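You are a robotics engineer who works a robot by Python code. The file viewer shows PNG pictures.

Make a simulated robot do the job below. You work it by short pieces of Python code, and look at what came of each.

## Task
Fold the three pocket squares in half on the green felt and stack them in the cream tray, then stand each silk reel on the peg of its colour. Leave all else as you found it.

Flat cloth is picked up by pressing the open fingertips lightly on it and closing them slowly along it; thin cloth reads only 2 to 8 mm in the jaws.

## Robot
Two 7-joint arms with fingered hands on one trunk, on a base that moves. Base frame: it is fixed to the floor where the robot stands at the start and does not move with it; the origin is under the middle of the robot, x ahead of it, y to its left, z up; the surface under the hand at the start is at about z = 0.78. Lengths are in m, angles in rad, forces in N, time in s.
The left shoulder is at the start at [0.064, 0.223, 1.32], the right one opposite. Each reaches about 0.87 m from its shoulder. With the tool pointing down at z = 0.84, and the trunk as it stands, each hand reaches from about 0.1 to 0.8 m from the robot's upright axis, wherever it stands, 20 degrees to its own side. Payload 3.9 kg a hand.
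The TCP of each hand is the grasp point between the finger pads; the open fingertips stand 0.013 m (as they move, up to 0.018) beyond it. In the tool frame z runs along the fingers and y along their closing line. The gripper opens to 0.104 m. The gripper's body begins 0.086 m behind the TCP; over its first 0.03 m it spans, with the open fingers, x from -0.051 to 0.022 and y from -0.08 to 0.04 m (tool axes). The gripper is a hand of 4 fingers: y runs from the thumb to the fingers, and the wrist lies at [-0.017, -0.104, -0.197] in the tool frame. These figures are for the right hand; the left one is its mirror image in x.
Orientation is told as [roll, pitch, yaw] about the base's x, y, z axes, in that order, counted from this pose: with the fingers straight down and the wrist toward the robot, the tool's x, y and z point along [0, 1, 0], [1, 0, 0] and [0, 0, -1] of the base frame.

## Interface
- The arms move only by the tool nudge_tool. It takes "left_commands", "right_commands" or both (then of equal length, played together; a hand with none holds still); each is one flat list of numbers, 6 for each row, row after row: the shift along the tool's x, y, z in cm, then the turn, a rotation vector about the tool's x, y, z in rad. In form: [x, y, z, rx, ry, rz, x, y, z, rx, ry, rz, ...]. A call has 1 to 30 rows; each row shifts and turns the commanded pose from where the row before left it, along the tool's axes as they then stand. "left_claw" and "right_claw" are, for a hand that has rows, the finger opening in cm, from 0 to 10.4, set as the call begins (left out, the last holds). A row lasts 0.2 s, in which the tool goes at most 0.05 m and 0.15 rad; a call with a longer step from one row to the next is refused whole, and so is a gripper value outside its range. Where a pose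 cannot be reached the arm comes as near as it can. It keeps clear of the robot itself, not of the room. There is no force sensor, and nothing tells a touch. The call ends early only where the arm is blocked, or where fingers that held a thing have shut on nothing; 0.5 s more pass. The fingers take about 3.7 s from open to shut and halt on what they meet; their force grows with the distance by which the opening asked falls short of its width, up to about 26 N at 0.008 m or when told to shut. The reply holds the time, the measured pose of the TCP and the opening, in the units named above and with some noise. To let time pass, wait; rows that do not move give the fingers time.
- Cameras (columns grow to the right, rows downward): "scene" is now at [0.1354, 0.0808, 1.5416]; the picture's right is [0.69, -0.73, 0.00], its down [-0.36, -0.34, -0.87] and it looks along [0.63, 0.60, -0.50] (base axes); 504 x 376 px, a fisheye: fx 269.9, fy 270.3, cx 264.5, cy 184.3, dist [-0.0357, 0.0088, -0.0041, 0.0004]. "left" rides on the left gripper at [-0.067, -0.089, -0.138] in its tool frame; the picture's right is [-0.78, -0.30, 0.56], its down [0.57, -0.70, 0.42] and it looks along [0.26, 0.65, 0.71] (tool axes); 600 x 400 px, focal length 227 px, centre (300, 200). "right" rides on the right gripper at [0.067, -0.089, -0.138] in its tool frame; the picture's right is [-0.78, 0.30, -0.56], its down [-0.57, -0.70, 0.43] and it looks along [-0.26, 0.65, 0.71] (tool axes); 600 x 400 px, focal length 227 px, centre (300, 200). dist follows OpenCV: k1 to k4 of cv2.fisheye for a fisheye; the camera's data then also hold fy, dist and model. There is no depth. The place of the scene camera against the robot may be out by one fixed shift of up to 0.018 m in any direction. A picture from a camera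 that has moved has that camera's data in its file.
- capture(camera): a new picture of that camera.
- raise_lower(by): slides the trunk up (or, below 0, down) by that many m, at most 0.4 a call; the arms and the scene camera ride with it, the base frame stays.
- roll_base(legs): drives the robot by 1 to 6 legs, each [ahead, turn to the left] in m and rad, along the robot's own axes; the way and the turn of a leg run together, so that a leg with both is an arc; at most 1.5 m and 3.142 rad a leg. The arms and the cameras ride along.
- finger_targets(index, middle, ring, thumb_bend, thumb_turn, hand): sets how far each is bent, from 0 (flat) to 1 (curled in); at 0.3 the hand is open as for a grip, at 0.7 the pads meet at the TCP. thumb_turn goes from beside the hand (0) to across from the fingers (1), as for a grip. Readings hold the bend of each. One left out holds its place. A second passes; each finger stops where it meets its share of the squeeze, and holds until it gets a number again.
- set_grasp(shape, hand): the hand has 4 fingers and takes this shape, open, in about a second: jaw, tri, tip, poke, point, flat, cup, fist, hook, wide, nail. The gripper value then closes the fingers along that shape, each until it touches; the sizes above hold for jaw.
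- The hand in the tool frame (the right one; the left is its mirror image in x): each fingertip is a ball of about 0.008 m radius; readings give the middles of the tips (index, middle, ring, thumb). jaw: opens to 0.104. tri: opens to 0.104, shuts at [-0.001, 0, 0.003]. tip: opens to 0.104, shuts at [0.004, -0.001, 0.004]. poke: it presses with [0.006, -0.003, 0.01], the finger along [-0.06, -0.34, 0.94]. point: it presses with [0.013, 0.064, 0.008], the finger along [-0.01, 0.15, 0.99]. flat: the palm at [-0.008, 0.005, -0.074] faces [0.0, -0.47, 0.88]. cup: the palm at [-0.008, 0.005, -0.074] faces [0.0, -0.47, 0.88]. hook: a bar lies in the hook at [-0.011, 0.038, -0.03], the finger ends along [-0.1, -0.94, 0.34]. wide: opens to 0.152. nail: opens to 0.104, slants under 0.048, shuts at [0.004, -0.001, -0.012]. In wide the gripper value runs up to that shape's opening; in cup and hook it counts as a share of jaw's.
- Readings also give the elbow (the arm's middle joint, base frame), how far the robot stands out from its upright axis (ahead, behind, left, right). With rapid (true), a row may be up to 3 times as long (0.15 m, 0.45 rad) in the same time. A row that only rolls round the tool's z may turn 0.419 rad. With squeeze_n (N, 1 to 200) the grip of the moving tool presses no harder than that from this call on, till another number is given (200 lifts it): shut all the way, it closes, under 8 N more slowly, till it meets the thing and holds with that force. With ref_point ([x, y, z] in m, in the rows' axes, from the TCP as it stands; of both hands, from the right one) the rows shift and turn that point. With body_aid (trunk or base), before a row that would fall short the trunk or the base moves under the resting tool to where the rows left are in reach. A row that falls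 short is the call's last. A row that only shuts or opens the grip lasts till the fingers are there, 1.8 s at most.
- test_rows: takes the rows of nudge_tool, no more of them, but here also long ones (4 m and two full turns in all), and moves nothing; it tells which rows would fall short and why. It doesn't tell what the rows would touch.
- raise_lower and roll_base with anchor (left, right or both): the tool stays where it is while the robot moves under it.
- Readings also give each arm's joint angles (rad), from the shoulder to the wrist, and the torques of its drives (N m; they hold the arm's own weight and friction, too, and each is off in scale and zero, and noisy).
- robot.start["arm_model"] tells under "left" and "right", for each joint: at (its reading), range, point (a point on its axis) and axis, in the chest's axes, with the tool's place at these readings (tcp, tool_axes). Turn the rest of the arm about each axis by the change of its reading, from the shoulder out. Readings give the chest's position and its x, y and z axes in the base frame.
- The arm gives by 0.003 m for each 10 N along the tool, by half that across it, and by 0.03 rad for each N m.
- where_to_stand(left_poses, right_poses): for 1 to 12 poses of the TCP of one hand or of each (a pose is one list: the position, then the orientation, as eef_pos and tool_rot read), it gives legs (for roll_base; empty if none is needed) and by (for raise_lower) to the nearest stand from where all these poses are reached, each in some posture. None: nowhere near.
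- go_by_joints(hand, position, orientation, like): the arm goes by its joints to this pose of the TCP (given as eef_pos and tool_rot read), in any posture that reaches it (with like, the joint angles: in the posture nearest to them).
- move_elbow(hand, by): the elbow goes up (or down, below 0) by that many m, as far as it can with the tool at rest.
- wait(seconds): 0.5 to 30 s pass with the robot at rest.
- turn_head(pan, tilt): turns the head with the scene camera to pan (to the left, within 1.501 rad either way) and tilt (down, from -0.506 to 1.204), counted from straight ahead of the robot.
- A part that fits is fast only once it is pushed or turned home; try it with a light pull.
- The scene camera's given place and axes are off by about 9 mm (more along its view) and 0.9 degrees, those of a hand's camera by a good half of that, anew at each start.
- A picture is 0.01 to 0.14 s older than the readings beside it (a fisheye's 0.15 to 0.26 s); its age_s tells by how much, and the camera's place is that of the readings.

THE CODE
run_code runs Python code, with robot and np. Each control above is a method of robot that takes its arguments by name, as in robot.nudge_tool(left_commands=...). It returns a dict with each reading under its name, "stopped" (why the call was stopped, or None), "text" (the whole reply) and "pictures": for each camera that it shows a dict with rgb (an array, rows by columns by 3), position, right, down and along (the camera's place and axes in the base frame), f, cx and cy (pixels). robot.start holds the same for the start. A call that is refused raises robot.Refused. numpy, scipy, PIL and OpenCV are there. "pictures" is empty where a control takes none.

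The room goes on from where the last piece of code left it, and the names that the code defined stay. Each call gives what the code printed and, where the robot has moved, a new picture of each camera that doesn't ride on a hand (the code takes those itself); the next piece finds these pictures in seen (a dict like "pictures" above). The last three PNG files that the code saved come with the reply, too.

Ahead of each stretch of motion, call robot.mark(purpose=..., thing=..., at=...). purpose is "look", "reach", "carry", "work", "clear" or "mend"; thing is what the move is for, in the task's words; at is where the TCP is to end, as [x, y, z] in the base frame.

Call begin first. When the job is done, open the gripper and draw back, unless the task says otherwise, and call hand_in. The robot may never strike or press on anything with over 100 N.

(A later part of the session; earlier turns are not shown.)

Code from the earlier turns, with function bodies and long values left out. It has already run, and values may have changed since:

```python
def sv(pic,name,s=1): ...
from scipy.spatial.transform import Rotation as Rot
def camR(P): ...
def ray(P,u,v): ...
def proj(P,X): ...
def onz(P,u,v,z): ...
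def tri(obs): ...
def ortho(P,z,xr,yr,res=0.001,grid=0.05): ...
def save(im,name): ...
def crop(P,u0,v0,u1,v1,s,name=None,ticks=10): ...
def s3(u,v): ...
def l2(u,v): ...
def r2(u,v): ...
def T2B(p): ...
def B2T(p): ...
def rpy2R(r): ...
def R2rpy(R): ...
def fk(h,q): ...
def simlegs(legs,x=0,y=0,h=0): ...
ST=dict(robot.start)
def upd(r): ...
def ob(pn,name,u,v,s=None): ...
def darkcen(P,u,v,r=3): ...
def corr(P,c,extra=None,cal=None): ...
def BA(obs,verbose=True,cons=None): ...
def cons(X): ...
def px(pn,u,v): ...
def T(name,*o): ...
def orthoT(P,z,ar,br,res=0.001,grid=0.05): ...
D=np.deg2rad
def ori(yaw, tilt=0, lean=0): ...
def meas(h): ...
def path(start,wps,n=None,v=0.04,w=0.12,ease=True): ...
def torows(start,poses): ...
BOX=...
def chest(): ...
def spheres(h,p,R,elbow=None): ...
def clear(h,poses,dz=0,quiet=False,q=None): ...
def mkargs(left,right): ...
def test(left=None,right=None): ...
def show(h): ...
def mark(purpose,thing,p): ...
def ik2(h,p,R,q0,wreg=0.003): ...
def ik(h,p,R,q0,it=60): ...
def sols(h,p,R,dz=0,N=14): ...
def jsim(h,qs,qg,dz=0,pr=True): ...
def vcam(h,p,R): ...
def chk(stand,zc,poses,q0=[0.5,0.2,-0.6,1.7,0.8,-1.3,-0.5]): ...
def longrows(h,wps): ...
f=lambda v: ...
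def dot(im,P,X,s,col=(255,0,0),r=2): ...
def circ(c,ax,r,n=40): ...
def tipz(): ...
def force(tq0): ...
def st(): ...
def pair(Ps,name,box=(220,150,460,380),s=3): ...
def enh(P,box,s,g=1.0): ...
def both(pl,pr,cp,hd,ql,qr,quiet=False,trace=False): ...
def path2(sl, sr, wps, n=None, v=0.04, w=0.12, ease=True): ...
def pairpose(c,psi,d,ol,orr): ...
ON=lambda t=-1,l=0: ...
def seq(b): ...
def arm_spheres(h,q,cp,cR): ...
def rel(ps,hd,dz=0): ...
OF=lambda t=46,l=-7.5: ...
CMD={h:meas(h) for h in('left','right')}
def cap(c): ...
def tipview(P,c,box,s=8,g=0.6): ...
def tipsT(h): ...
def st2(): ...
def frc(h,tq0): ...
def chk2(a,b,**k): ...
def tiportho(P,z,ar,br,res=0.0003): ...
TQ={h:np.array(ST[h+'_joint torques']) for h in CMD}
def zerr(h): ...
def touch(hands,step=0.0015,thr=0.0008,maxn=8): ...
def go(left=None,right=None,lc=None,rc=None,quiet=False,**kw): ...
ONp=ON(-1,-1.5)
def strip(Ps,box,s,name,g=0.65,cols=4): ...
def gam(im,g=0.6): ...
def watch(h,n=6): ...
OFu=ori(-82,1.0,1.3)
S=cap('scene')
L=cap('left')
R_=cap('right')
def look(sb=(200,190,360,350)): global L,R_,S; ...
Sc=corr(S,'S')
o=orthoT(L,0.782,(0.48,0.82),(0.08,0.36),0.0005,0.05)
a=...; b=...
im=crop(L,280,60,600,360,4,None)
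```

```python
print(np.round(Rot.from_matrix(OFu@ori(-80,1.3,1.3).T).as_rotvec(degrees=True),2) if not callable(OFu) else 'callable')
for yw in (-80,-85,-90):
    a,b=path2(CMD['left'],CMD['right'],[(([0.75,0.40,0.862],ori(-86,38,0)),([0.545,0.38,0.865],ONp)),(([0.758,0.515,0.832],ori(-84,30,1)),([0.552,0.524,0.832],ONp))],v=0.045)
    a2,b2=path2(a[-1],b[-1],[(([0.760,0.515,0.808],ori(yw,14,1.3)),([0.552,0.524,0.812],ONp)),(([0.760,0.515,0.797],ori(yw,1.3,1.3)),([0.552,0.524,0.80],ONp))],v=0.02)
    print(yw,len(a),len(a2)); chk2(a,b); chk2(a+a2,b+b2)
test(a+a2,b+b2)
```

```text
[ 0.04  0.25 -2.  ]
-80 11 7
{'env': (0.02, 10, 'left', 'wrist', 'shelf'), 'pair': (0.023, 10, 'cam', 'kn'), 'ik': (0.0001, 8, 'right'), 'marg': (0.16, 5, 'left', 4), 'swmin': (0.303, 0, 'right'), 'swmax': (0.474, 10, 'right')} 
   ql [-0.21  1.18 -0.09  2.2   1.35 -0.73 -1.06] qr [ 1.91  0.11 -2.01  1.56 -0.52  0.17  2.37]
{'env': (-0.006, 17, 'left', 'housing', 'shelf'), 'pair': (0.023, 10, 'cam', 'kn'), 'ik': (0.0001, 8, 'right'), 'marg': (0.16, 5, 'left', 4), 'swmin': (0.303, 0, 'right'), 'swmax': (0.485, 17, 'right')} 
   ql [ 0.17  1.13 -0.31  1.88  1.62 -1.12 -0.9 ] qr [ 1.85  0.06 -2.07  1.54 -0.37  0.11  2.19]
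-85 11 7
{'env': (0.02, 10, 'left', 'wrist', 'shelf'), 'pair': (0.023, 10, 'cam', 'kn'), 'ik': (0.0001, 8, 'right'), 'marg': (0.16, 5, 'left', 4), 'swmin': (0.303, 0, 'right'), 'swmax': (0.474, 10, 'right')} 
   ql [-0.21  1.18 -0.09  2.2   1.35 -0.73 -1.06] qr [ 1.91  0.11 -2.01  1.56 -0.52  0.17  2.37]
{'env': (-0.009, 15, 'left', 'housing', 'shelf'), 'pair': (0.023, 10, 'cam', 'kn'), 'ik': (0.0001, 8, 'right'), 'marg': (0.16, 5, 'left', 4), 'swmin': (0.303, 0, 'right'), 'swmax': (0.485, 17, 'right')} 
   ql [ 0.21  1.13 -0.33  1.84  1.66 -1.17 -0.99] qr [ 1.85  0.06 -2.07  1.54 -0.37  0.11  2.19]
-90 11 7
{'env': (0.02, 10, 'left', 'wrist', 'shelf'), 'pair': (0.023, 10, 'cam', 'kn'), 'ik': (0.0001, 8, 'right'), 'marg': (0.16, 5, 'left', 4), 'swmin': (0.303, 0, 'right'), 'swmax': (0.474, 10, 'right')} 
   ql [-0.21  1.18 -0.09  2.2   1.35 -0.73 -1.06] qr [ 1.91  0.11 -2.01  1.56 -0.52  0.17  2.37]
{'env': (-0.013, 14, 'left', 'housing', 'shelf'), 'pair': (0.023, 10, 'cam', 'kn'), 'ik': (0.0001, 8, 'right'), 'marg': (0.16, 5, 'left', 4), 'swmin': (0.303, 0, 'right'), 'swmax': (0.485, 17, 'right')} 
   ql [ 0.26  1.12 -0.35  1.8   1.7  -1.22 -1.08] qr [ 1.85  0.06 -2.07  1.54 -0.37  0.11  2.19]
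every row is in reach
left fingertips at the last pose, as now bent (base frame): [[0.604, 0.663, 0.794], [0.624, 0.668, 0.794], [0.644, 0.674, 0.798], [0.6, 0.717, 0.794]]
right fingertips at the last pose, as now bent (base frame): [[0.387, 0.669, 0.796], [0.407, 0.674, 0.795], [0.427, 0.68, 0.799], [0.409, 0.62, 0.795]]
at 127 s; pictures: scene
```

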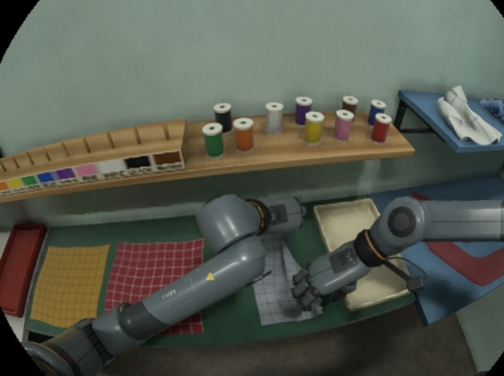

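```python
cp,cR=chest(); print(cp,np.degrees(np.arctan2(cR[1,0],cR[0,0])))
def envclr(h,q,cp,cR):
    best=(9,)
    for c,r,n in arm_spheres(h,q,cp,cR):
        for bn,(l,u) in BOX.items():
            d=np.linalg.norm(np.maximum(0,np.maximum(np.array(l)-c,c-np.array(u))))-r
            if d<best[0]: best=(round(float(d),3),n,bn)
    return best
def nullscan(h,p,R,q0,cp,hd,n=14,step=0.12):
    cR=Rot.from_euler('z',D(hd)).as_matrix(); pc=cR.T@(np.array(p)-cp); Rc=cR.T@R
    q,e=ik(h,pc,Rc,np.array(q0),200); out=[]
    def jac(q):
        p_,R_,P,A=fk(h,q); return np.vstack([np.cross(A,p_-P).T,A.T])
    for sg in(1,-1):
        qq=q.copy(); prev=None
        for i in range(n):
            if sg==1 or i>0:
                el=cp+cR@fk(h,qq)[2][3]
                out.append((sg*i,el.round(3),envclr(h,qq,cp,cR),qq.round(2),round(float(e),4)))
            v=np.linalg.svd(jac(qq))[2][-1]
            if prev is None: v=v*sg*np.sign(v[2])
            elif v@prev<0: v=-v
            prev=v; qq,e=ik(h,pc,Rc,qq+step*v,50)
    return sorted(out,key=lambda x:x[0])
for o in nullscan('left',[0.76,0.515,0.797],ori(-80,1.3,1.3),[0.17,1.13,-0.31,1.88,1.62,-1.12,-0.9],cp,-9,n=8,step=0.2): print(o)
print('grey ref')
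for o in nullscan('left',[0.745,0.238,0.797],ori(-80,1.3,1.3),[0.36,0.44,-0.8,1.98,0.9,-1.06,-0.45],cp,-9,n=3,step=0.2): print(o)
```

```text
[0.2181 0.3061 1.1505] -9.113054012082973
(-7, array([0.478, 0.765, 1.16 ]), (-0.025, 'fore', 'shelf'), array([ 0.82,  1.52, -1.19,  1.88,  2.11, -0.7 , -1.06]), 0.0)
(-6, array([0.473, 0.768, 1.148]), (-0.022, 'fore', 'shelf'), array([ 0.72,  1.5 , -1.06,  1.88,  2.06, -0.73, -1.03]), 0.0)
(-5, array([0.466, 0.77 , 1.134]), (-0.019, 'fore', 'shelf'), array([ 0.61,  1.47, -0.92,  1.88,  2.  , -0.77, -1.  ]), 0.0)
(-4, array([0.46 , 0.772, 1.118]), (-0.015, 'fore', 'shelf'), array([ 0.5 ,  1.43, -0.79,  1.88,  1.93, -0.82, -0.97]), 0.0)
(-3, array([0.452, 0.772, 1.099]), (-0.011, 'fore', 'shelf'), array([ 0.39,  1.38, -0.66,  1.88,  1.86, -0.88, -0.95]), 0.0)
(-2, array([0.444, 0.77 , 1.077]), (-0.007, 'fore', 'shelf'), array([ 0.31,  1.31, -0.53,  1.88,  1.79, -0.95, -0.92]), 0.0)
(-1, array([0.436, 0.765, 1.053]), (-0.006, 'housing', 'shelf'), array([ 0.23,  1.23, -0.41,  1.88,  1.7 , -1.03, -0.91]), 0.0)
(0, array([0.428, 0.756, 1.026]), (-0.006, 'housing', 'shelf'), array([ 0.18,  1.13, -0.31,  1.87,  1.62, -1.12, -0.9 ]), 0.0)
(1, array([0.422, 0.743, 0.999]), (-0.006, 'housing', 'shelf'), array([ 0.14,  1.02, -0.22,  1.87,  1.53, -1.22, -0.9 ]), 0.0)
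(2, array([0.416, 0.726, 0.973]), (-0.006, 'housing', 'shelf'), array([ 0.12,  0.9 , -0.13,  1.87,  1.44, -1.32, -0.91]), 0.0)
(3, array([0.413, 0.705, 0.949]), (-0.007, 'housing', 'shelf'), array([ 0.11,  0.78, -0.06,  1.87,  1.35, -1.42, -0.92]), 0.0)
(4, array([0.412, 0.685, 0.932]), (-0.007, 'housing', 'shelf'), array([ 0.11,  0.69,  0.  ,  1.86,  1.28, -1.5 , -0.94]), 0.0)
(5, array([0.411, 0.667, 0.919]), (-0.008, 'housing', 'shelf'), array([ 0.12,  0.61,  0.05,  1.86,  1.22, -1.57, -0.97]), 0.0)
(6, array([0.412, 0.651, 0.909]), (-0.008, 'housing', 'shelf'), array([ 0.13,  0.54,  0.09,  1.86,  1.16, -1.62, -0.99]), 0.0001)
(7, array([0.413, 0.636, 0.902]), (-0.008, 'housing', 'shelf'), array([ 0.14,  0.48,  0.12,  1.85,  1.11, -1.67, -1.01]), 0.0001)
grey ref
(-2, array([0.533, 0.633, 0.981]), (0.016, 'housing', 'shelf'), array([ 0.63,  0.7 , -0.86,  1.87,  1.07, -1.02, -0.25]), 0.0)
(-1, array([0.517, 0.62 , 0.956]), (0.014, 'housing', 'shelf'), array([ 0.55,  0.62, -0.76,  1.86,  1.01, -1.11, -0.3 ]), 0.0)
(0, array([0.501, 0.601, 0.934]), (0.011, 'housing', 'shelf'), array([ 0.48,  0.52, -0.67,  1.85,  0.95, -1.2 , -0.36]), 0.0)
(1, array([0.485, 0.58 , 0.916]), (0.009, 'housing', 'shelf'), array([ 0.43,  0.41, -0.58,  1.84,  0.87, -1.29, -0.43]), 0.0)
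(2, array([0.469, 0.555, 0.901]), (0.006, 'housing', 'shelf'), array([ 0.38,  0.3 , -0.5 ,  1.82,  0.79, -1.37, -0.5 ]), 0.0)
at 127 s; pictures: none, as the robot has not moved
```

```python
ql0=[0.17,1.13,-0.31,1.88,1.62,-1.12,-0.9]
def one(h,p,R,q0,hd,cp_=None):
    cp_=cp if cp_ is None else np.array(cp_)
    cR=Rot.from_euler('z',D(hd)).as_matrix(); q,e=ik(h,cR.T@(np.array(p)-cp_),cR.T@R,np.array(q0),200)
    P=fk(h,q)[2]
    return envclr(h,q,cp_,cR),round(float(e),4),round(float(np.linalg.norm(P[5]-P[1])),3),q.round(2)
for aa in(0.76,0.74,0.72,0.70,0.68):
    for yw,tl in((-80,1.3),(-70,1.3),(-80,6),(-80,12)):
        print(aa,yw,tl,one('left',[aa,0.516,0.797],ori(yw,tl,1.3),ql0,-9))
print('mirror: right far')
qr0=[1.85,0.06,-2.07,1.54,-0.37,0.11,2.19]
for hd in(0,10,20,30):
    for bb in (0.516,0.79):
        print(hd,bb,one('right',[0.755,bb,0.797],ori(85,1,-1.5),qr0,hd), one('left',[0.552,bb,0.797],ori(-90,0,1.3),ql0,hd))
```

```text
0.76 -80 1.3 ((-0.006, 'housing', 'shelf'), 0.0, 0.471, array([ 0.18,  1.13, -0.31,  1.87,  1.62, -1.12, -0.9 ]))
0.76 -70 1.3 ((-0.001, 'housing', 'shelf'), 0.0, 0.455, array([ 0.11,  1.15, -0.29,  1.95,  1.52, -1.01, -0.7 ]))
0.76 -80 6 ((-0.003, 'housing', 'shelf'), 0.0, 0.458, array([ 0.11,  1.14, -0.28,  1.93,  1.58, -1.04, -0.92]))
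0.76 -80 12 ((0.007, 'housing', 'shelf'), 0.0, 0.442, array([ 0.03,  1.16, -0.25,  2.  ,  1.52, -0.94, -0.95]))
0.74 -80 1.3 ((-0.006, 'housing', 'shelf'), 0.0, 0.454, array([ 0.1 ,  1.16, -0.28,  1.95,  1.62, -1.09, -0.88]))
0.74 -70 1.3 ((0.006, 'housing', 'shelf'), 0.0, 0.438, array([ 0.03,  1.19, -0.26,  2.02,  1.52, -0.97, -0.68]))
0.74 -80 6 ((0.002, 'housing', 'shelf'), 0.0, 0.441, array([ 0.04,  1.18, -0.25,  2.01,  1.58, -1.01, -0.9 ]))
0.74 -80 12 ((0.019, 'housing', 'shelf'), 0.0, 0.426, array([-0.05,  1.19, -0.22,  2.07,  1.51, -0.9 , -0.93]))
0.72 -80 1.3 ((0.001, 'housing', 'shelf'), 0.0, 0.437, array([ 0.02,  1.2 , -0.24,  2.02,  1.62, -1.06, -0.87]))
0.72 -70 1.3 ((0.018, 'wrist', 'shelf'), 0.0, 0.422, array([-0.05,  1.22, -0.23,  2.09,  1.52, -0.94, -0.66]))
0.72 -80 6 ((0.015, 'housing', 'shelf'), 0.0, 0.425, array([-0.04,  1.21, -0.21,  2.08,  1.58, -0.97, -0.89]))
0.72 -80 12 ((0.027, 'wrist', 'shelf'), 0.0, 0.41, array([-0.13,  1.22, -0.18,  2.14,  1.51, -0.87, -0.92]))
0.7 -80 1.3 ((0.016, 'housing', 'shelf'), 0.0, 0.421, array([-0.06,  1.23, -0.2 ,  2.09,  1.62, -1.02, -0.85]))
0.7 -70 1.3 ((0.024, 'wrist', 'shelf'), 0.0001, 0.406, array([-0.13,  1.25, -0.18,  2.15,  1.51, -0.91, -0.64]))
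0.7 -80 6 ((0.024, 'wrist', 'shelf'), 0.0, 0.409, array([-0.13,  1.24, -0.17,  2.14,  1.57, -0.94, -0.88]))
0.7 -80 12 ((0.037, 'wrist', 'shelf'), 0.0001, 0.394, array([-0.22,  1.25, -0.14,  2.2 ,  1.5 , -0.84, -0.9 ]))
0.68 -80 1.3 ((0.025, 'wrist', 'shelf'), 0.0, 0.405, array([-0.15,  1.26, -0.16,  2.16,  1.62, -0.99, -0.84]))
0.68 -70 1.3 ((0.036, 'wrist', 'shelf'), 0.0001, 0.39, array([-0.23,  1.28, -0.14,  2.22,  1.5 , -0.87, -0.63]))
0.68 -80 6 ((0.035, 'wrist', 'shelf'), 0.0001, 0.393, array([-0.22,  1.27, -0.13,  2.21,  1.57, -0.91, -0.87]))
0.68 -80 12 ((0.051, 'wrist', 'shelf'), 0.0, 0.379, array([-0.31,  1.27, -0.09,  2.26,  1.49, -0.8 , -0.89]))
mirror: right far
0 0.516 ((-0.03, 'fore', 'shelf'), 0.0003, 0.579, array([ 1.59,  0.18, -2.04,  0.98, -0.32,  0.46,  1.98])) ((0.107, 'wrist', 'shelf'), 0.0001, 0.341, array([-0.23,  1.29, -0.21,  2.4 ,  1.61, -1.05, -0.95]))
0 0.79 ((-0.009, 'wrist', 'shelf'), 0.1884, 0.637, array([ 1.65, -0.37, -2.54,  0.35,  0.34,  0.43,  2.06])) ((0.083, 'housing', 'wshelf'), 0.0003, 0.497, array([-0.46,  1.37,  0.22,  1.73,  2.05, -1.43, -1.71]))
10 0.516 ((-0.044, 'fore', 'shelf'), 0.0, 0.541, array([ 1.59,  0.46, -2.07,  1.24, -0.36,  0.32,  2.03])) ((0.107, 'wrist', 'shelf'), 0.0001, 0.366, array([ 0.13,  1.11, -0.49,  2.31,  1.52, -1.2 , -0.92]))
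10 0.79 ((0.009, 'wrist', 'shelf'), 0.0858, 0.637, array([ 1.57, -0.36, -2.54,  0.29,  0.28,  0.48,  2.11])) ((0.085, 'housing', 'wshelf'), 0.0, 0.508, array([ 0.03,  1.28, -0.14,  1.68,  1.94, -1.52, -1.64]))
20 0.516 ((-0.044, 'fore', 'shelf'), 0.0, 0.502, array([ 1.59,  0.73, -2.12,  1.45, -0.39,  0.22,  2.06])) ((0.107, 'wrist', 'shelf'), 0.0, 0.398, array([ 0.38,  0.91, -0.69,  2.19,  1.48, -1.31, -0.93]))
20 0.79 ((0.008, 'fore', 'shelf'), 0.0478, 0.637, array([ 1.5 , -0.22, -2.54,  0.26,  0.26,  0.54,  2.14])) ((0.085, 'wrist', 'wshelf'), 0.0, 0.528, array([ 0.4 ,  1.11, -0.41,  1.58,  1.83, -1.6 , -1.6 ]))
30 0.516 ((-0.044, 'fore', 'shelf'), 0.0001, 0.465, array([ 1.57,  0.99, -2.17,  1.62, -0.43,  0.13,  2.07])) ((0.107, 'wrist', 'shelf'), 0.0, 0.433, array([ 0.57,  0.71, -0.83,  2.04,  1.47, -1.38, -0.97]))
30 0.79 ((-0.006, 'fore', 'shelf'), 0.0125, 0.637, array([ 1.45, -0.06, -2.54,  0.24,  0.21,  0.6 ,  2.18])) ((0.085, 'wrist', 'wshelf'), 0.0001, 0.555, array([ 0.68,  0.9 , -0.62,  1.43,  1.77, -1.65, -1.61]))
at 127 s; pictures: none, as the robot has not moved
```

```python
def camAt(h,p,R,like):
    # camera dict for a hand pose, taken from the mount seen in picture `like`
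    p0,R0=like['pose']; Q=dict(like)
    M=R@R0.T
    Q['position']=T2B(p+M@(B2T(like['position'])-p0))
    for k in('right','down','along'): Q[k]=T2B(M@B2T(like[k]))
    return Q
Lp=camAt('left',np.array([0.7421,0.2036,0.8074]),ori(-86,28,0)@Rot.from_rotvec([0.004,-0.001,0.003]).as_matrix(),L)
new={'L0C0':(492,1028),'L1C1':(515,879),'L1C2':(590,837),'L1C4':(817,745),'L1C6':(1198,547),'L2C1':(463,772),'L2C2':(535,718),'L2C3':(621,665),'L2C4':(729,602),'L2C6':(1030,393),'L3C1':(402,697),'L3C2':(467,650),'L3C3':(545,580),'L3C4':(636,499),'L3C5':(752,397),'L3C6':(893,265),'L4C5':(655,333),'L4C6':(783,186),'L5C5':(588,243),'L5C6':(680,92)}
old={'L0C0':(140,1037),'L1C1':(175,912),'L1C2':(231,883),'L1C4':(405,816),'L1C6':(710,675),'L2C1':(147,805),'L2C2':(205,770),'L2C3':(272,735),'L2C4':(355,685),'L2C6':(590,528),'L3C1':(102,748),'L3C2':(160,710),'L3C3':(222,655),'L3C4':(294,588),'L3C5':(390,509),'L3C6':(505,408),'L4C5':(330,440),'L4C6':(445,338),'L5C5':(290,372),'L5C6':(380,255)}
for k in new:
    u,v=280+new[k][0]/4-.5,60+new[k][1]/4-.5; u2,v2=280+old[k][0]/3-.5,old[k][1]/3-.5
    t=tri([(L,u,v),(Lp,u2,v2)]); t=t[0] if isinstance(t,tuple) else t
    print(k,B2T(t).round(3),'| flat',B2T(onz(L,u,v,0.781)).round(3))
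o1=orthoT(L,0.785,(0.50,0.82),(0.10,0.32),0.0004,0.05); o2=orthoT(R_,0.785,(0.50,0.82),(0.10,0.32),0.0004,0.05)
save(gam(np.hstack([o1,o2]),0.7),'o.png')
im=crop(R_,240,225,330,315,12,None); save(gam(im,0.7),'r.png')
im=crop(R_,330,260,430,345,11,None); save(gam(im,0.7),'r2.png')
```

```text
L0C0 [0.793 0.264 0.773] | flat [0.783 0.265 0.781]
L1C1 [0.768 0.24  0.768] | flat [0.755 0.244 0.781]
L1C2 [0.738 0.244 0.774] | flat [0.732 0.246 0.781]
L1C4 [0.693 0.251 0.768] | flat [0.685 0.254 0.781]
L1C6 [0.637 0.259 0.78 ] | flat [0.636 0.259 0.781]
L2C1 [0.762 0.214 0.771] | flat [0.752 0.22  0.781]
L2C2 [0.739 0.215 0.766] | flat [0.727 0.222 0.781]
L2C3 [0.716 0.218 0.763] | flat [0.704 0.226 0.781]
L2C4 [0.686 0.225 0.77 ] | flat [0.68  0.23  0.781]
L2C6 [0.634 0.234 0.78 ] | flat [0.634 0.235 0.781]
L3C1 [0.751 0.2   0.788] | flat [0.758 0.195 0.781]
L3C2 [0.739 0.196 0.774] | flat [0.732 0.2   0.781]
L3C3 [0.709 0.199 0.775] | flat [0.706 0.203 0.781]
L3C4 [0.678 0.207 0.784] | flat [0.68  0.205 0.781]
L3C5 [0.653 0.21  0.785] | flat [0.655 0.208 0.781]
L3C6 [0.629 0.212 0.785] | flat [0.63  0.209 0.781]
L4C5 [0.65  0.197 0.795] | flat [0.658 0.186 0.781]
L4C6 [0.628 0.188 0.78 ] | flat [0.63  0.187 0.781]
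L5C5 [0.651 0.164 0.783] | flat [0.654 0.162 0.781]
L5C6 [0.625 0.161 0.78 ] | flat [0.626 0.159 0.781]
at 127 s; pictures: o.png, r.png, r2.png
```

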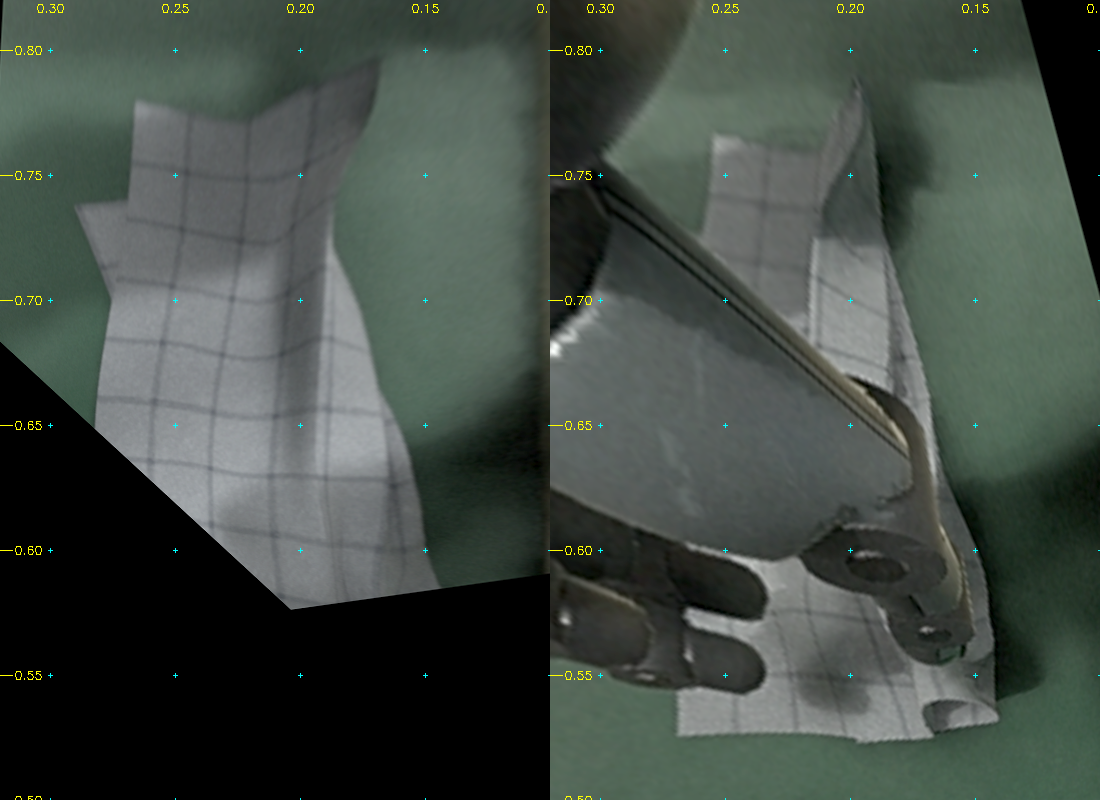

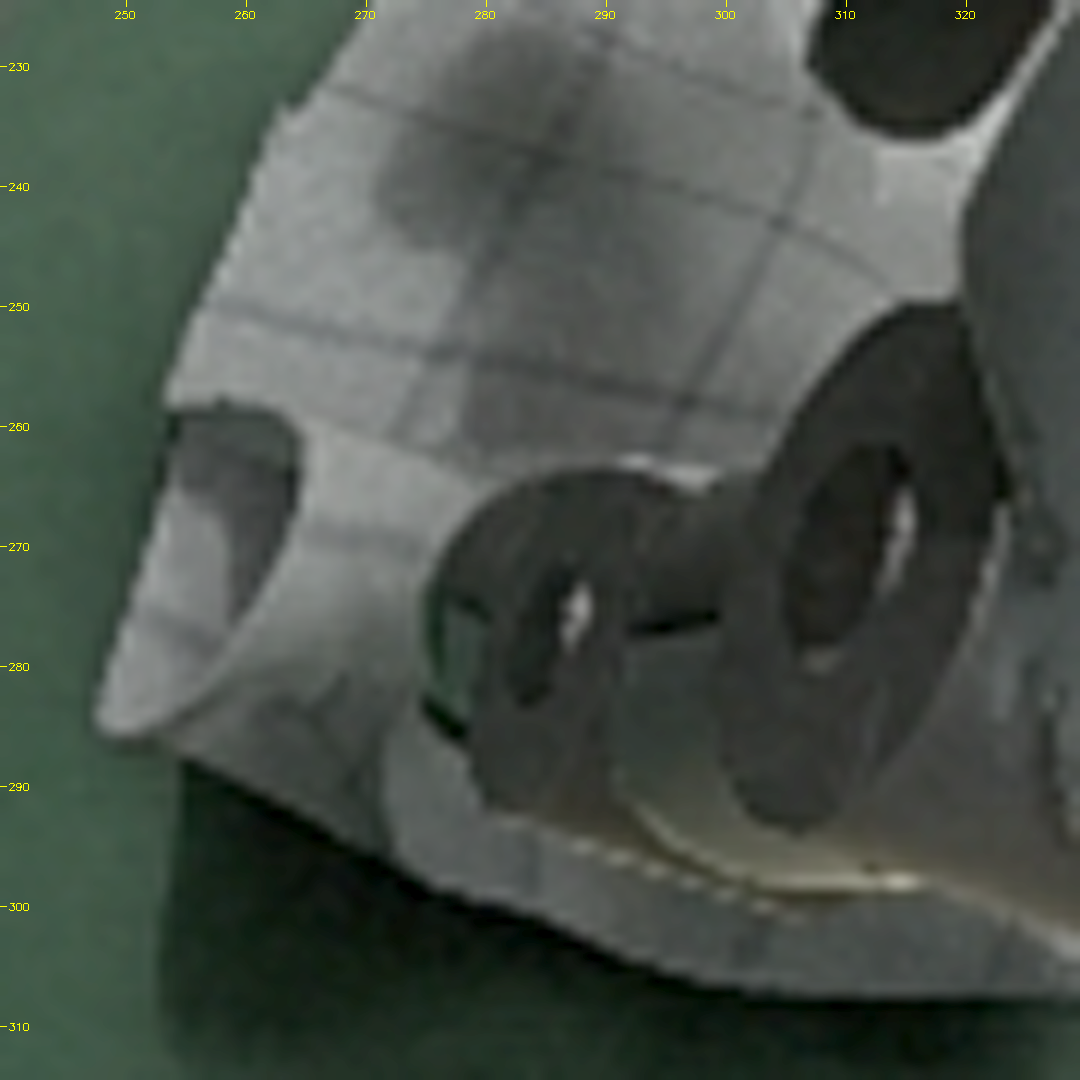

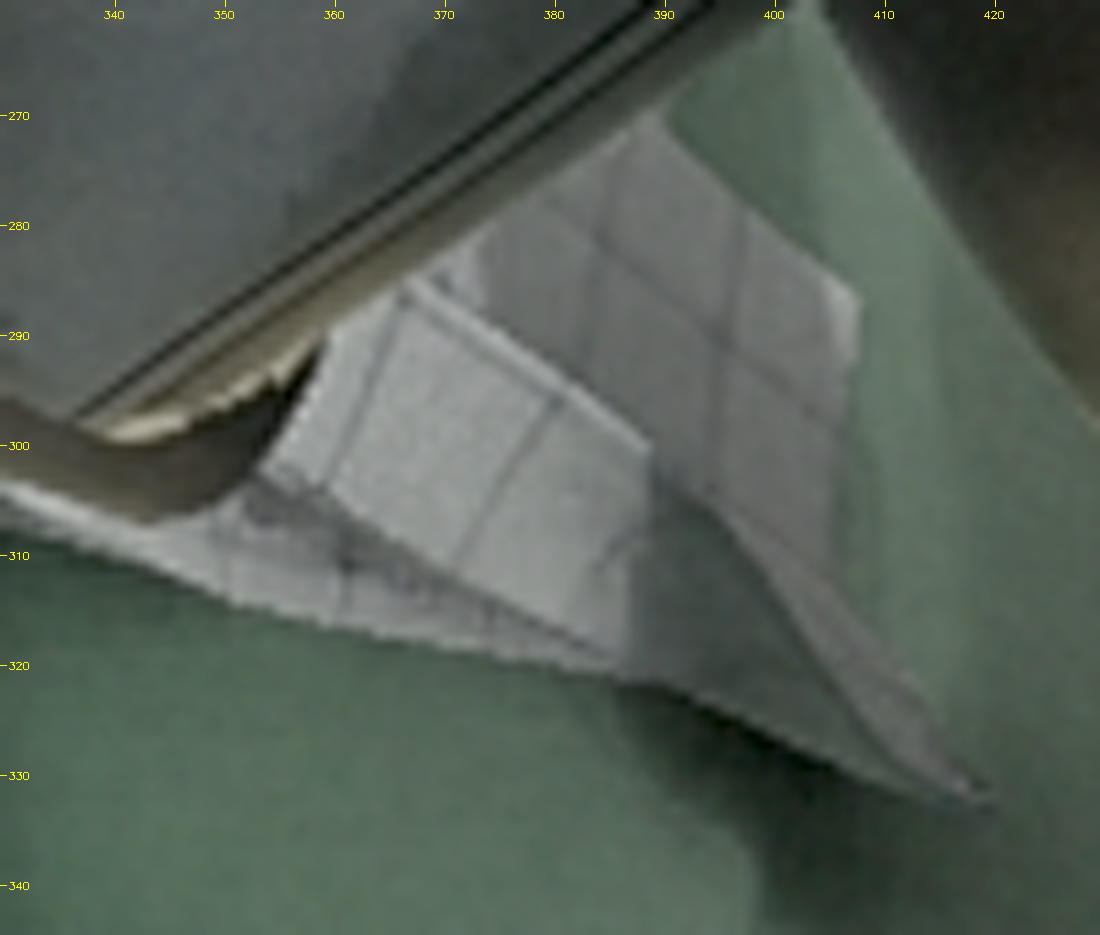

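```python
a,b=path2(CMD['left'],CMD['right'],[(([0.75,0.40,0.865],ori(-86,38,0)),([0.545,0.39,0.855],ONp)),(([0.757,0.517,0.84],ori(-84,32,1)),([0.552,0.524,0.815],ONp))],v=0.045)
chk2(a,b)
a1,b1=path2(a[-1],b[-1],[(a[-1],([0.552,0.524,0.79],ONp))])
a2,b2=path2(a1[-1],b1[-1],[(([0.705,0.517,0.815],ori(-82,12,1.3)),([0.497,0.524,0.797],ONp)),(([0.705,0.517,0.797],ori(-80,1.3,1.3)),([0.497,0.524,0.797],ONp))],v=0.02)
chk2(a+a1+a2,b+b1+b2)
a3,b3=path2(a2[-1],b2[-1],[(([0.70,0.517,0.83],ori(-82,16,1.3)),([0.492,0.524,0.83],ONp)),(([0.70,0.517,0.905],ori(-84,30,1.3)),([0.492,0.524,0.905],ONp))],v=0.02)
chk2(a+a1+a2+a3,b+b1+b2+b3)
```

```text
{'env': (0.021, 9, 'left', 'wrist', 'shelf'), 'pair': (0.027, 9, 'cam', 'kn'), 'ik': (0.0001, 8, 'right'), 'marg': (0.16, 5, 'left', 4), 'swmin': (0.303, 0, 'right'), 'swmax': (0.48, 10, 'right')} 
   ql [-0.24  1.18 -0.06  2.23  1.34 -0.71 -1.07] qr [ 1.86  0.09 -2.03  1.53 -0.55  0.16  2.37]
{'env': (0.012, 18, 'left', 'housing', 'shelf'), 'pair': (0.027, 9, 'cam', 'kn'), 'ik': (0.0001, 8, 'right'), 'marg': (0.16, 5, 'left', 4), 'swmin': (0.303, 0, 'right'), 'swmax': (0.489, 11, 'right')} 
   ql [-0.05  1.21 -0.19  2.07  1.62 -1.05 -0.86] qr [ 1.94  0.02 -2.1   1.7  -0.25 -0.06  2.17]
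{'env': (0.012, 18, 'left', 'housing', 'shelf'), 'pair': (0.026, 26, 'cam', 'kn'), 'ik': (0.0001, 8, 'right'), 'marg': (0.05, 26, 'left', 4), 'swmin': (0.303, 0, 'right'), 'swmax': (0.489, 11, 'right')} 
   ql [-0.53  1.25  0.31  2.46  1.46 -0.78 -0.98] qr [ 2.22  0.19 -1.99  1.89 -0.06  0.03  2.15]
at 127 s; pictures: none, as the robot has not moved
```

```python
mark('reach','red pocket square',[0.552,0.524,0.812])
a,b=path2(CMD['left'],CMD['right'],[(([0.75,0.40,0.865],ori(-86,38,0)),([0.545,0.39,0.855],ONp)),(([0.757,0.517,0.84],ori(-84,32,1)),([0.552,0.524,0.810],ONp))],v=0.045)
go(a,b); st2()
S=cap('scene'); L=cap('left'); R_=cap('right')
o1=tiportho(R_,0.78,(0.50,0.68),(0.37,0.67),0.0003); save(o1,'o.png')
o2=tiportho(L,0.78,(0.62,0.82),(0.37,0.67),0.0003); save(gam(o2,0.7),'o2.png')
sv(R_,'r.png',2)
```

```text
left t 129.9 pos [0.7579 0.5174 0.8404] err [0.0009 0.0004 0.0004] rot [-0.004 -0.002  0.001] w 0.0362 tq [7.29, 7.92, 6.82, 3.52, -0.81, 0.68, 0.17]
right t 129.9 pos [0.5524 0.5236 0.8087] err [ 0.0004 -0.0004 -0.0013] rot [-0.001  0.006 -0.002] w 0.0372 tq [14.8, 3.95, 8.76, -0.57, 0.93, -0.73, -0.04]
   left tips [[-0.009, 0.0257, 0.0045], [0.0116, 0.0263, 0.0043], [0.0004, -0.027, 0.0036]] z [0.8337 0.8447 0.8584 0.8356] [0.56, 0.56, 0.56, 0.56, 1.0]
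   right tips [[0.0095, 0.0259, 0.0035], [-0.0113, 0.0257, 0.0036], [-0.0001, -0.0271, 0.003]] z [0.8061 0.8055 0.809  0.805 ] [0.56, 0.56, 0.56, 0.56, 1.0]
at 130 s; pictures: scene, o.png, o2.png, r.png
```

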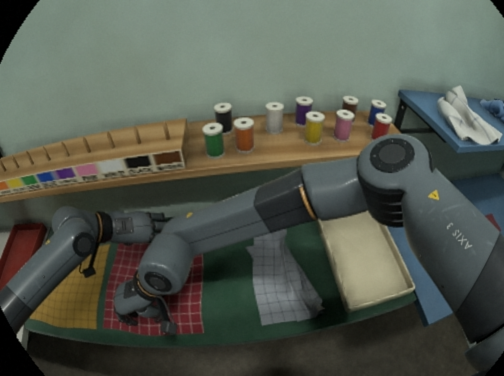

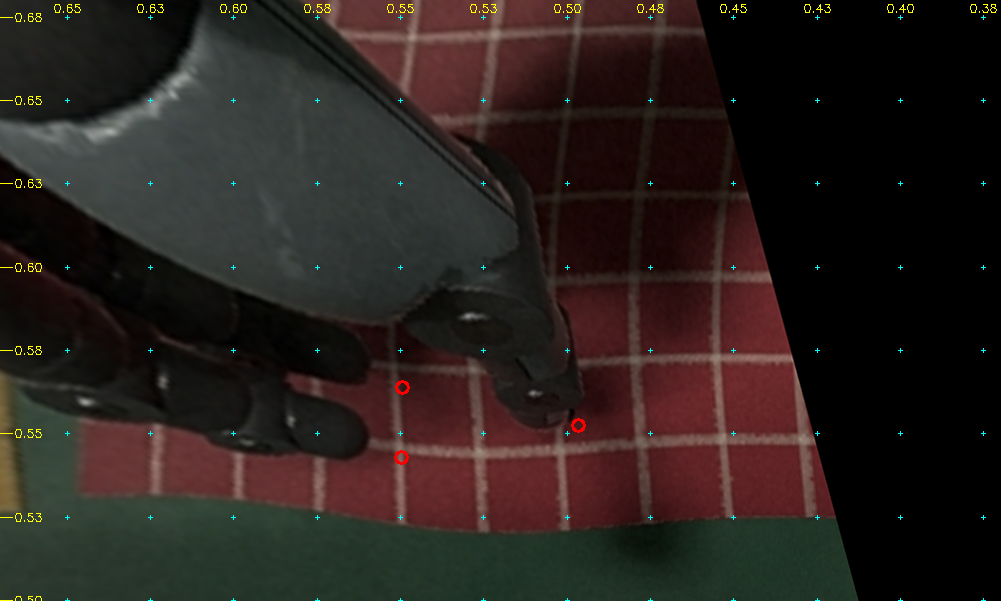

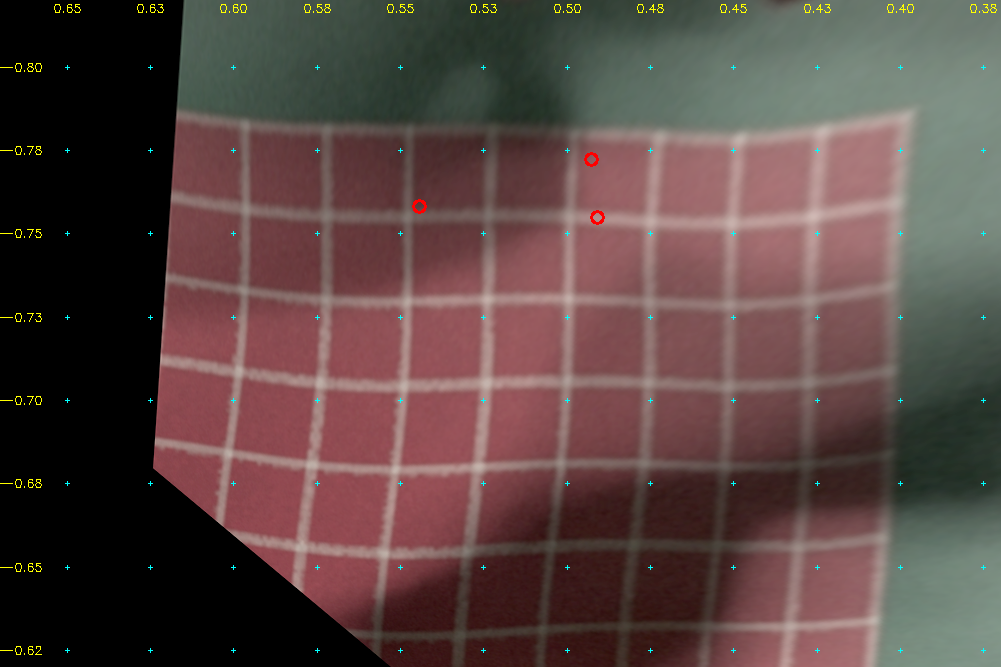

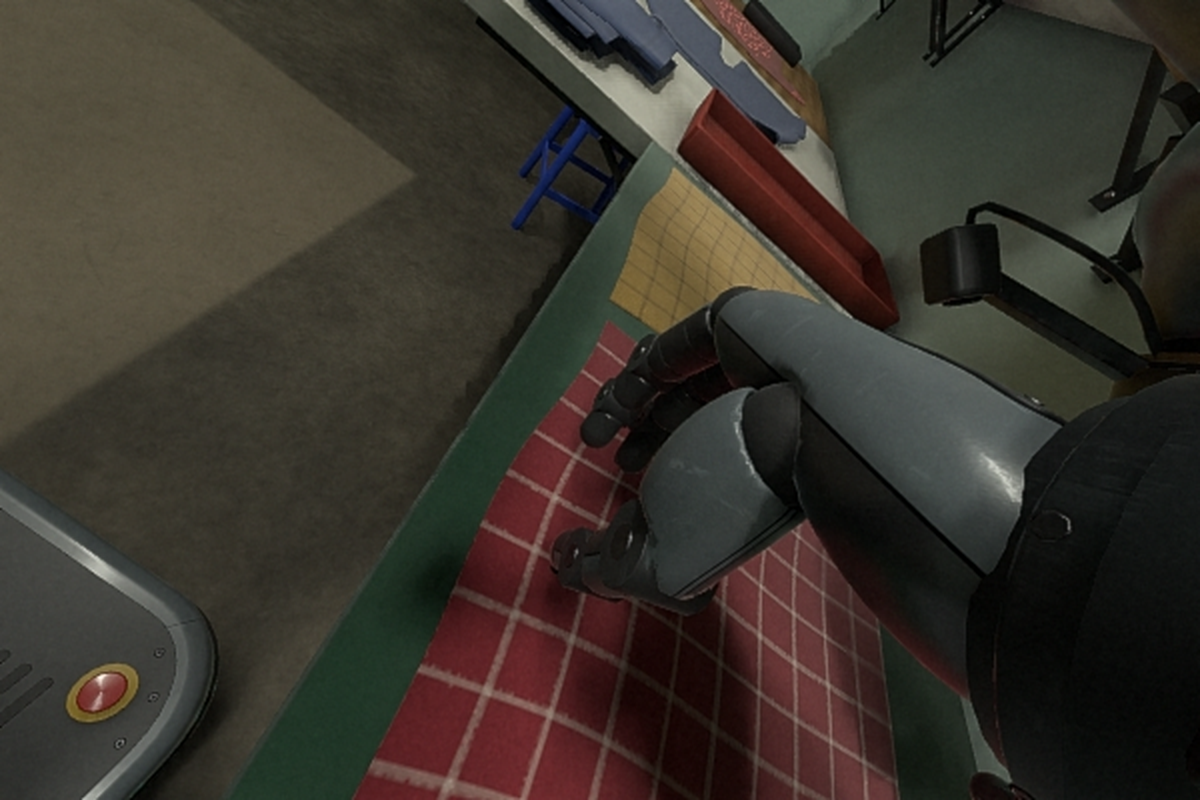

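```python
mark('reach','red pocket square',[0.547,0.528,0.791])
go(None,path(CMD['right'],[([0.547,0.528,0.798],ONp)],n=2))
TQ['right']=np.array(ST['right_joint torques'])
touch(['right'],step=0.002,thr=0.0003,maxn=5)
st2()
```

```text
right t 130.7 pos [0.5478 0.5282 0.7967] err [ 0.0008  0.0002 -0.0013] rot [ 0.     0.004 -0.002] w 0.0372 tq [14.03, 3.32, 8.63, -0.86, 0.95, -0.72, -0.1]
right cmd 0.7960 meas 0.7951 err -0.0009 F [-0.3 -1.6  1.6] tipz [0.7925 0.7919 0.7914]
right cmd 0.7940 meas 0.7948 err 0.0008 F [-0.4 -1.7  4.5] tipz [0.7922 0.7916 0.7918]
   left tips [[-0.009, 0.0257, 0.0045], [0.0116, 0.0263, 0.0043], [0.0004, -0.027, 0.0036]] z [0.8339 0.8449 0.8586 0.8358] [0.56, 0.56, 0.56, 0.56, 1.0]
   right tips [[0.0095, 0.0259, 0.0035], [-0.0113, 0.0257, 0.0036], [0.0004, -0.0253, 0.0024]] z [0.7922 0.7916 0.795  0.7918] [0.56, 0.56, 0.56, 0.55, 1.0]
at 132 s; pictures: scene
```

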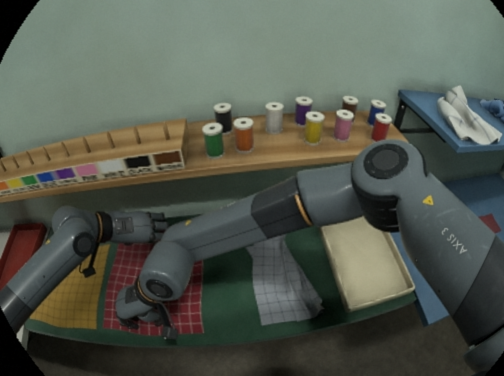

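```python
mark('work','red pocket square',[0.547,0.528,0.792])
film=[cap('right')]
go(None,[(np.array([0.547,0.528,0.7918]),ONp)],rc=0); st2(); film.append(cap('right'))
watch('right',4)
strip(film,(230,170,370,320),4,'f.png',g=0.7,cols=3)
L=cap('left'); save(gam(L['rgb'],0.7),'l.png')
```

```text
right t 132.6 pos [0.5473 0.5267 0.7952] err [ 0.0003 -0.0013  0.0034] rot [0.005 0.004 0.   ] w 0.0266 tq [12.63, 1.86, 5.62, -1.4, 0.3, -0.48, -0.15]
   left tips [[-0.009, 0.0257, 0.0045], [0.0116, 0.0263, 0.0043], [0.0004, -0.027, 0.0036]] z [0.8343 0.8453 0.859  0.8362] [0.56, 0.56, 0.56, 0.56, 1.0]
   right tips [[0.0088, 0.0198, 0.0037], [-0.0108, 0.0182, 0.0042], [-0.0006, -0.0251, 0.0035]] z [0.7921 0.7912 0.7951 0.7912] [0.61, 0.62, 0.62, 0.59, 1.0]
133.2 0.0168 [[0.0076, 0.0139, 0.0039], [-0.0111, 0.0103, 0.0038], [-0.0006, -0.0251, 0.0035]] [0.7917 0.7913 0.7911] [-0.5 -3.3  9.9]
133.7 0.0058 [[0.0065, 0.0053, 0.0033], [-0.0102, 0.0014, 0.0047], [-0.0006, -0.0251, 0.0035]] [0.792  0.7902 0.7911] [-0.6 -2.8  9.2]
134.2 0.0 [[0.0055, -0.0053, 0.0007], [-0.0109, -0.0047, 0.0013], [-0.0006, -0.0139, 0.0005]] [0.7922 0.7913 0.7921] [-1.  -5.8  6.8]
134.8 0.0 [[0.0064, -0.0022, 0.001], [-0.0109, -0.0033, 0.0023], [-0.0014, -0.01, 0.001]] [0.7917 0.79   0.7913] [-0.3 -3.5  4.8]
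at 135 s; pictures: scene, f.png, l.png
```

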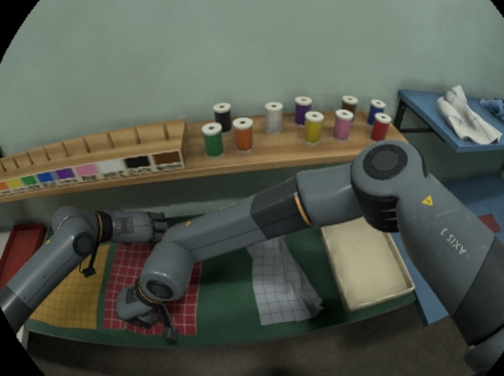

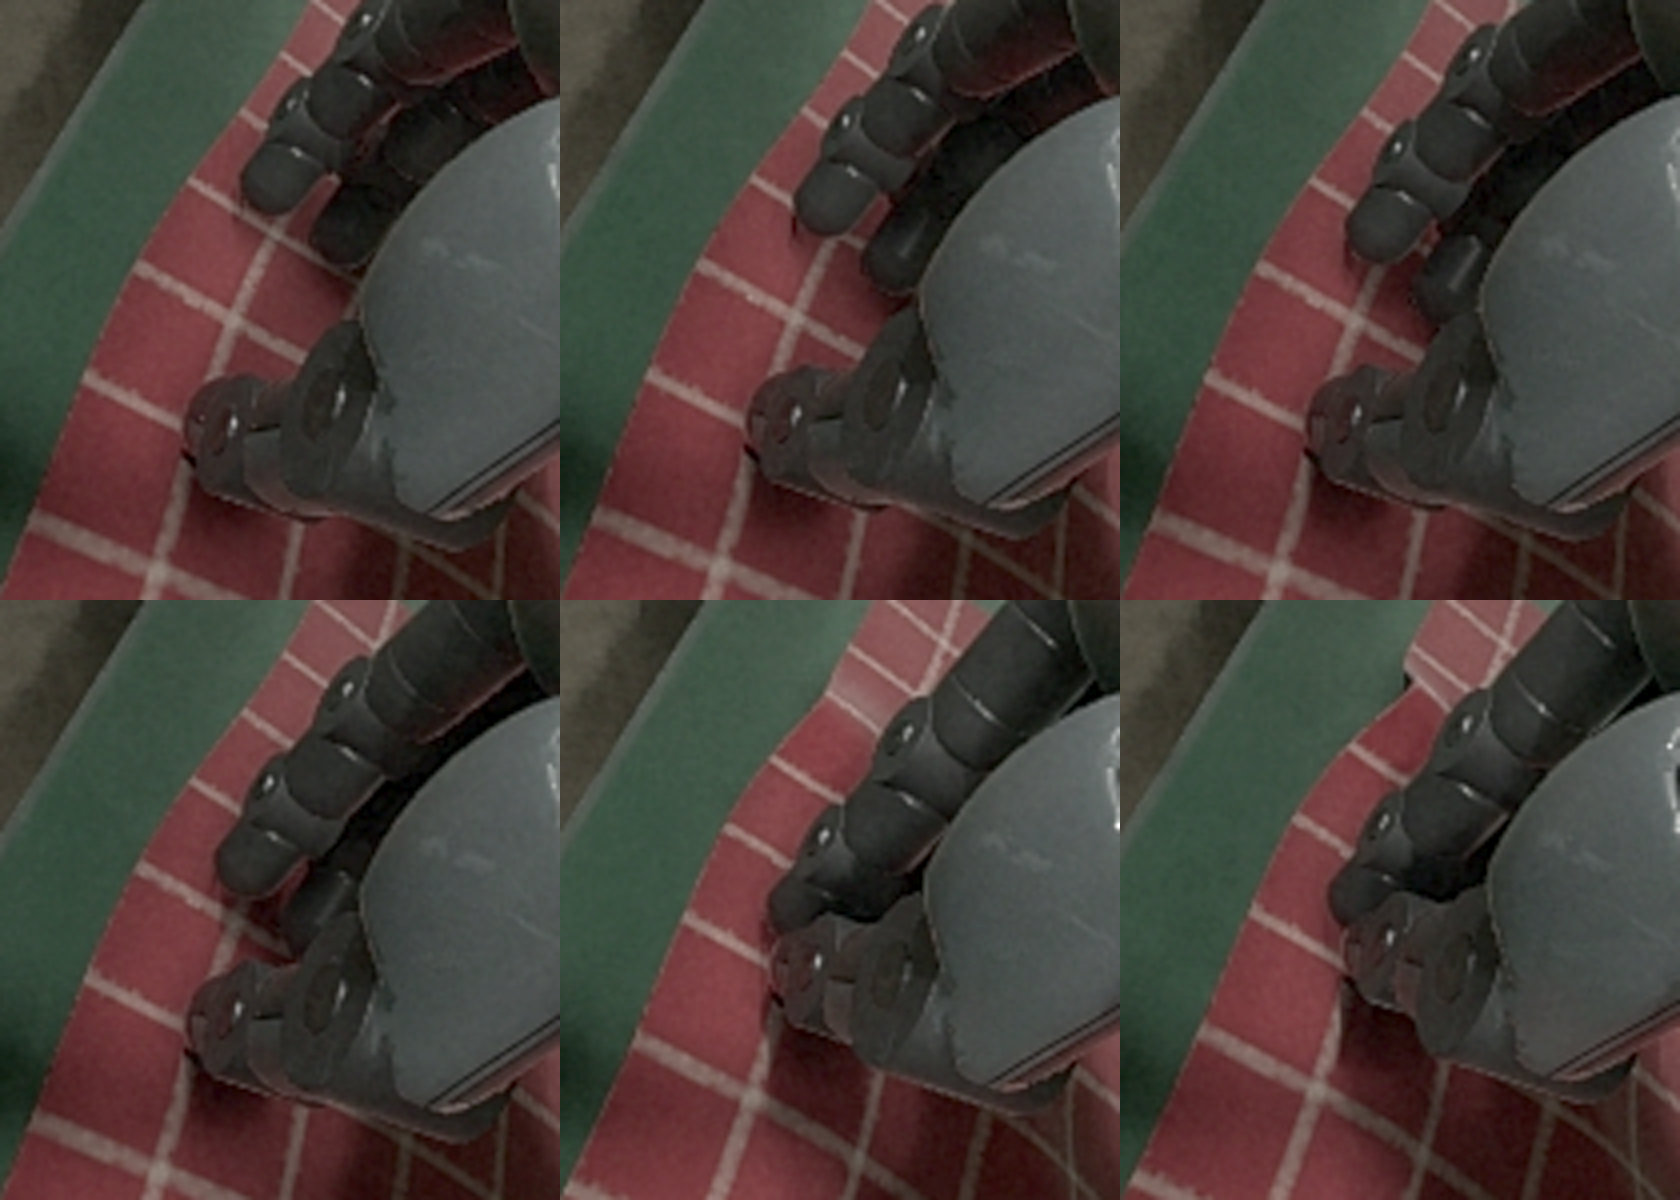

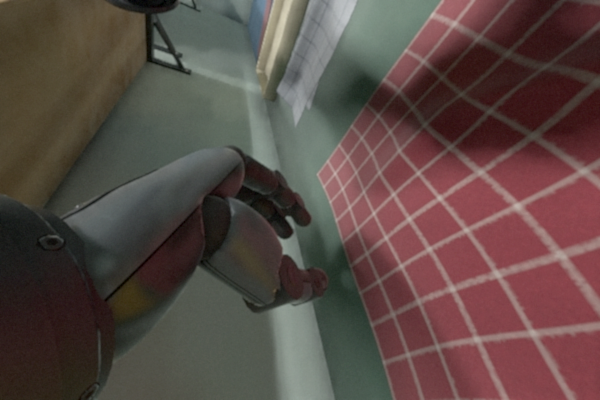

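```python
mark('mend','red pocket square',[0.547,0.528,0.792])
P0=np.array([0.547,0.528,0.7925])
go(None,[(P0,ori(90,-1,-1.5))]*7,rc=5.3); st2()
film=[cap('right')]
o1=tiportho(film[0],0.778,(0.50,0.62),(0.37,0.67),0.0003); save(o1,'o.png')
strip(film,(210,150,390,340),5,'f.png',g=0.7,cols=1)
```

```text
right t 137.7 pos [0.5467 0.5274 0.7946] err [-0.0003 -0.0006  0.0021] rot [0.007 0.006 0.   ] w 0.0544 tq [13.23, 3.67, 6.23, -1.95, 0.21, -0.66, -0.3]
   left tips [[-0.009, 0.0257, 0.0045], [0.0116, 0.0263, 0.0043], [0.0004, -0.027, 0.0036]] z [0.8344 0.8454 0.8591 0.8363] [0.56, 0.56, 0.56, 0.56, 1.0]
   right tips [[0.0101, 0.0339, 0.0034], [-0.0111, 0.0338, 0.004], [0.0005, -0.0367, 0.0031]] z [0.7921 0.791  0.795  0.7908] [0.49, 0.5, 0.5, 0.49, 1.0]
at 138 s; pictures: scene, o.png, f.png
```

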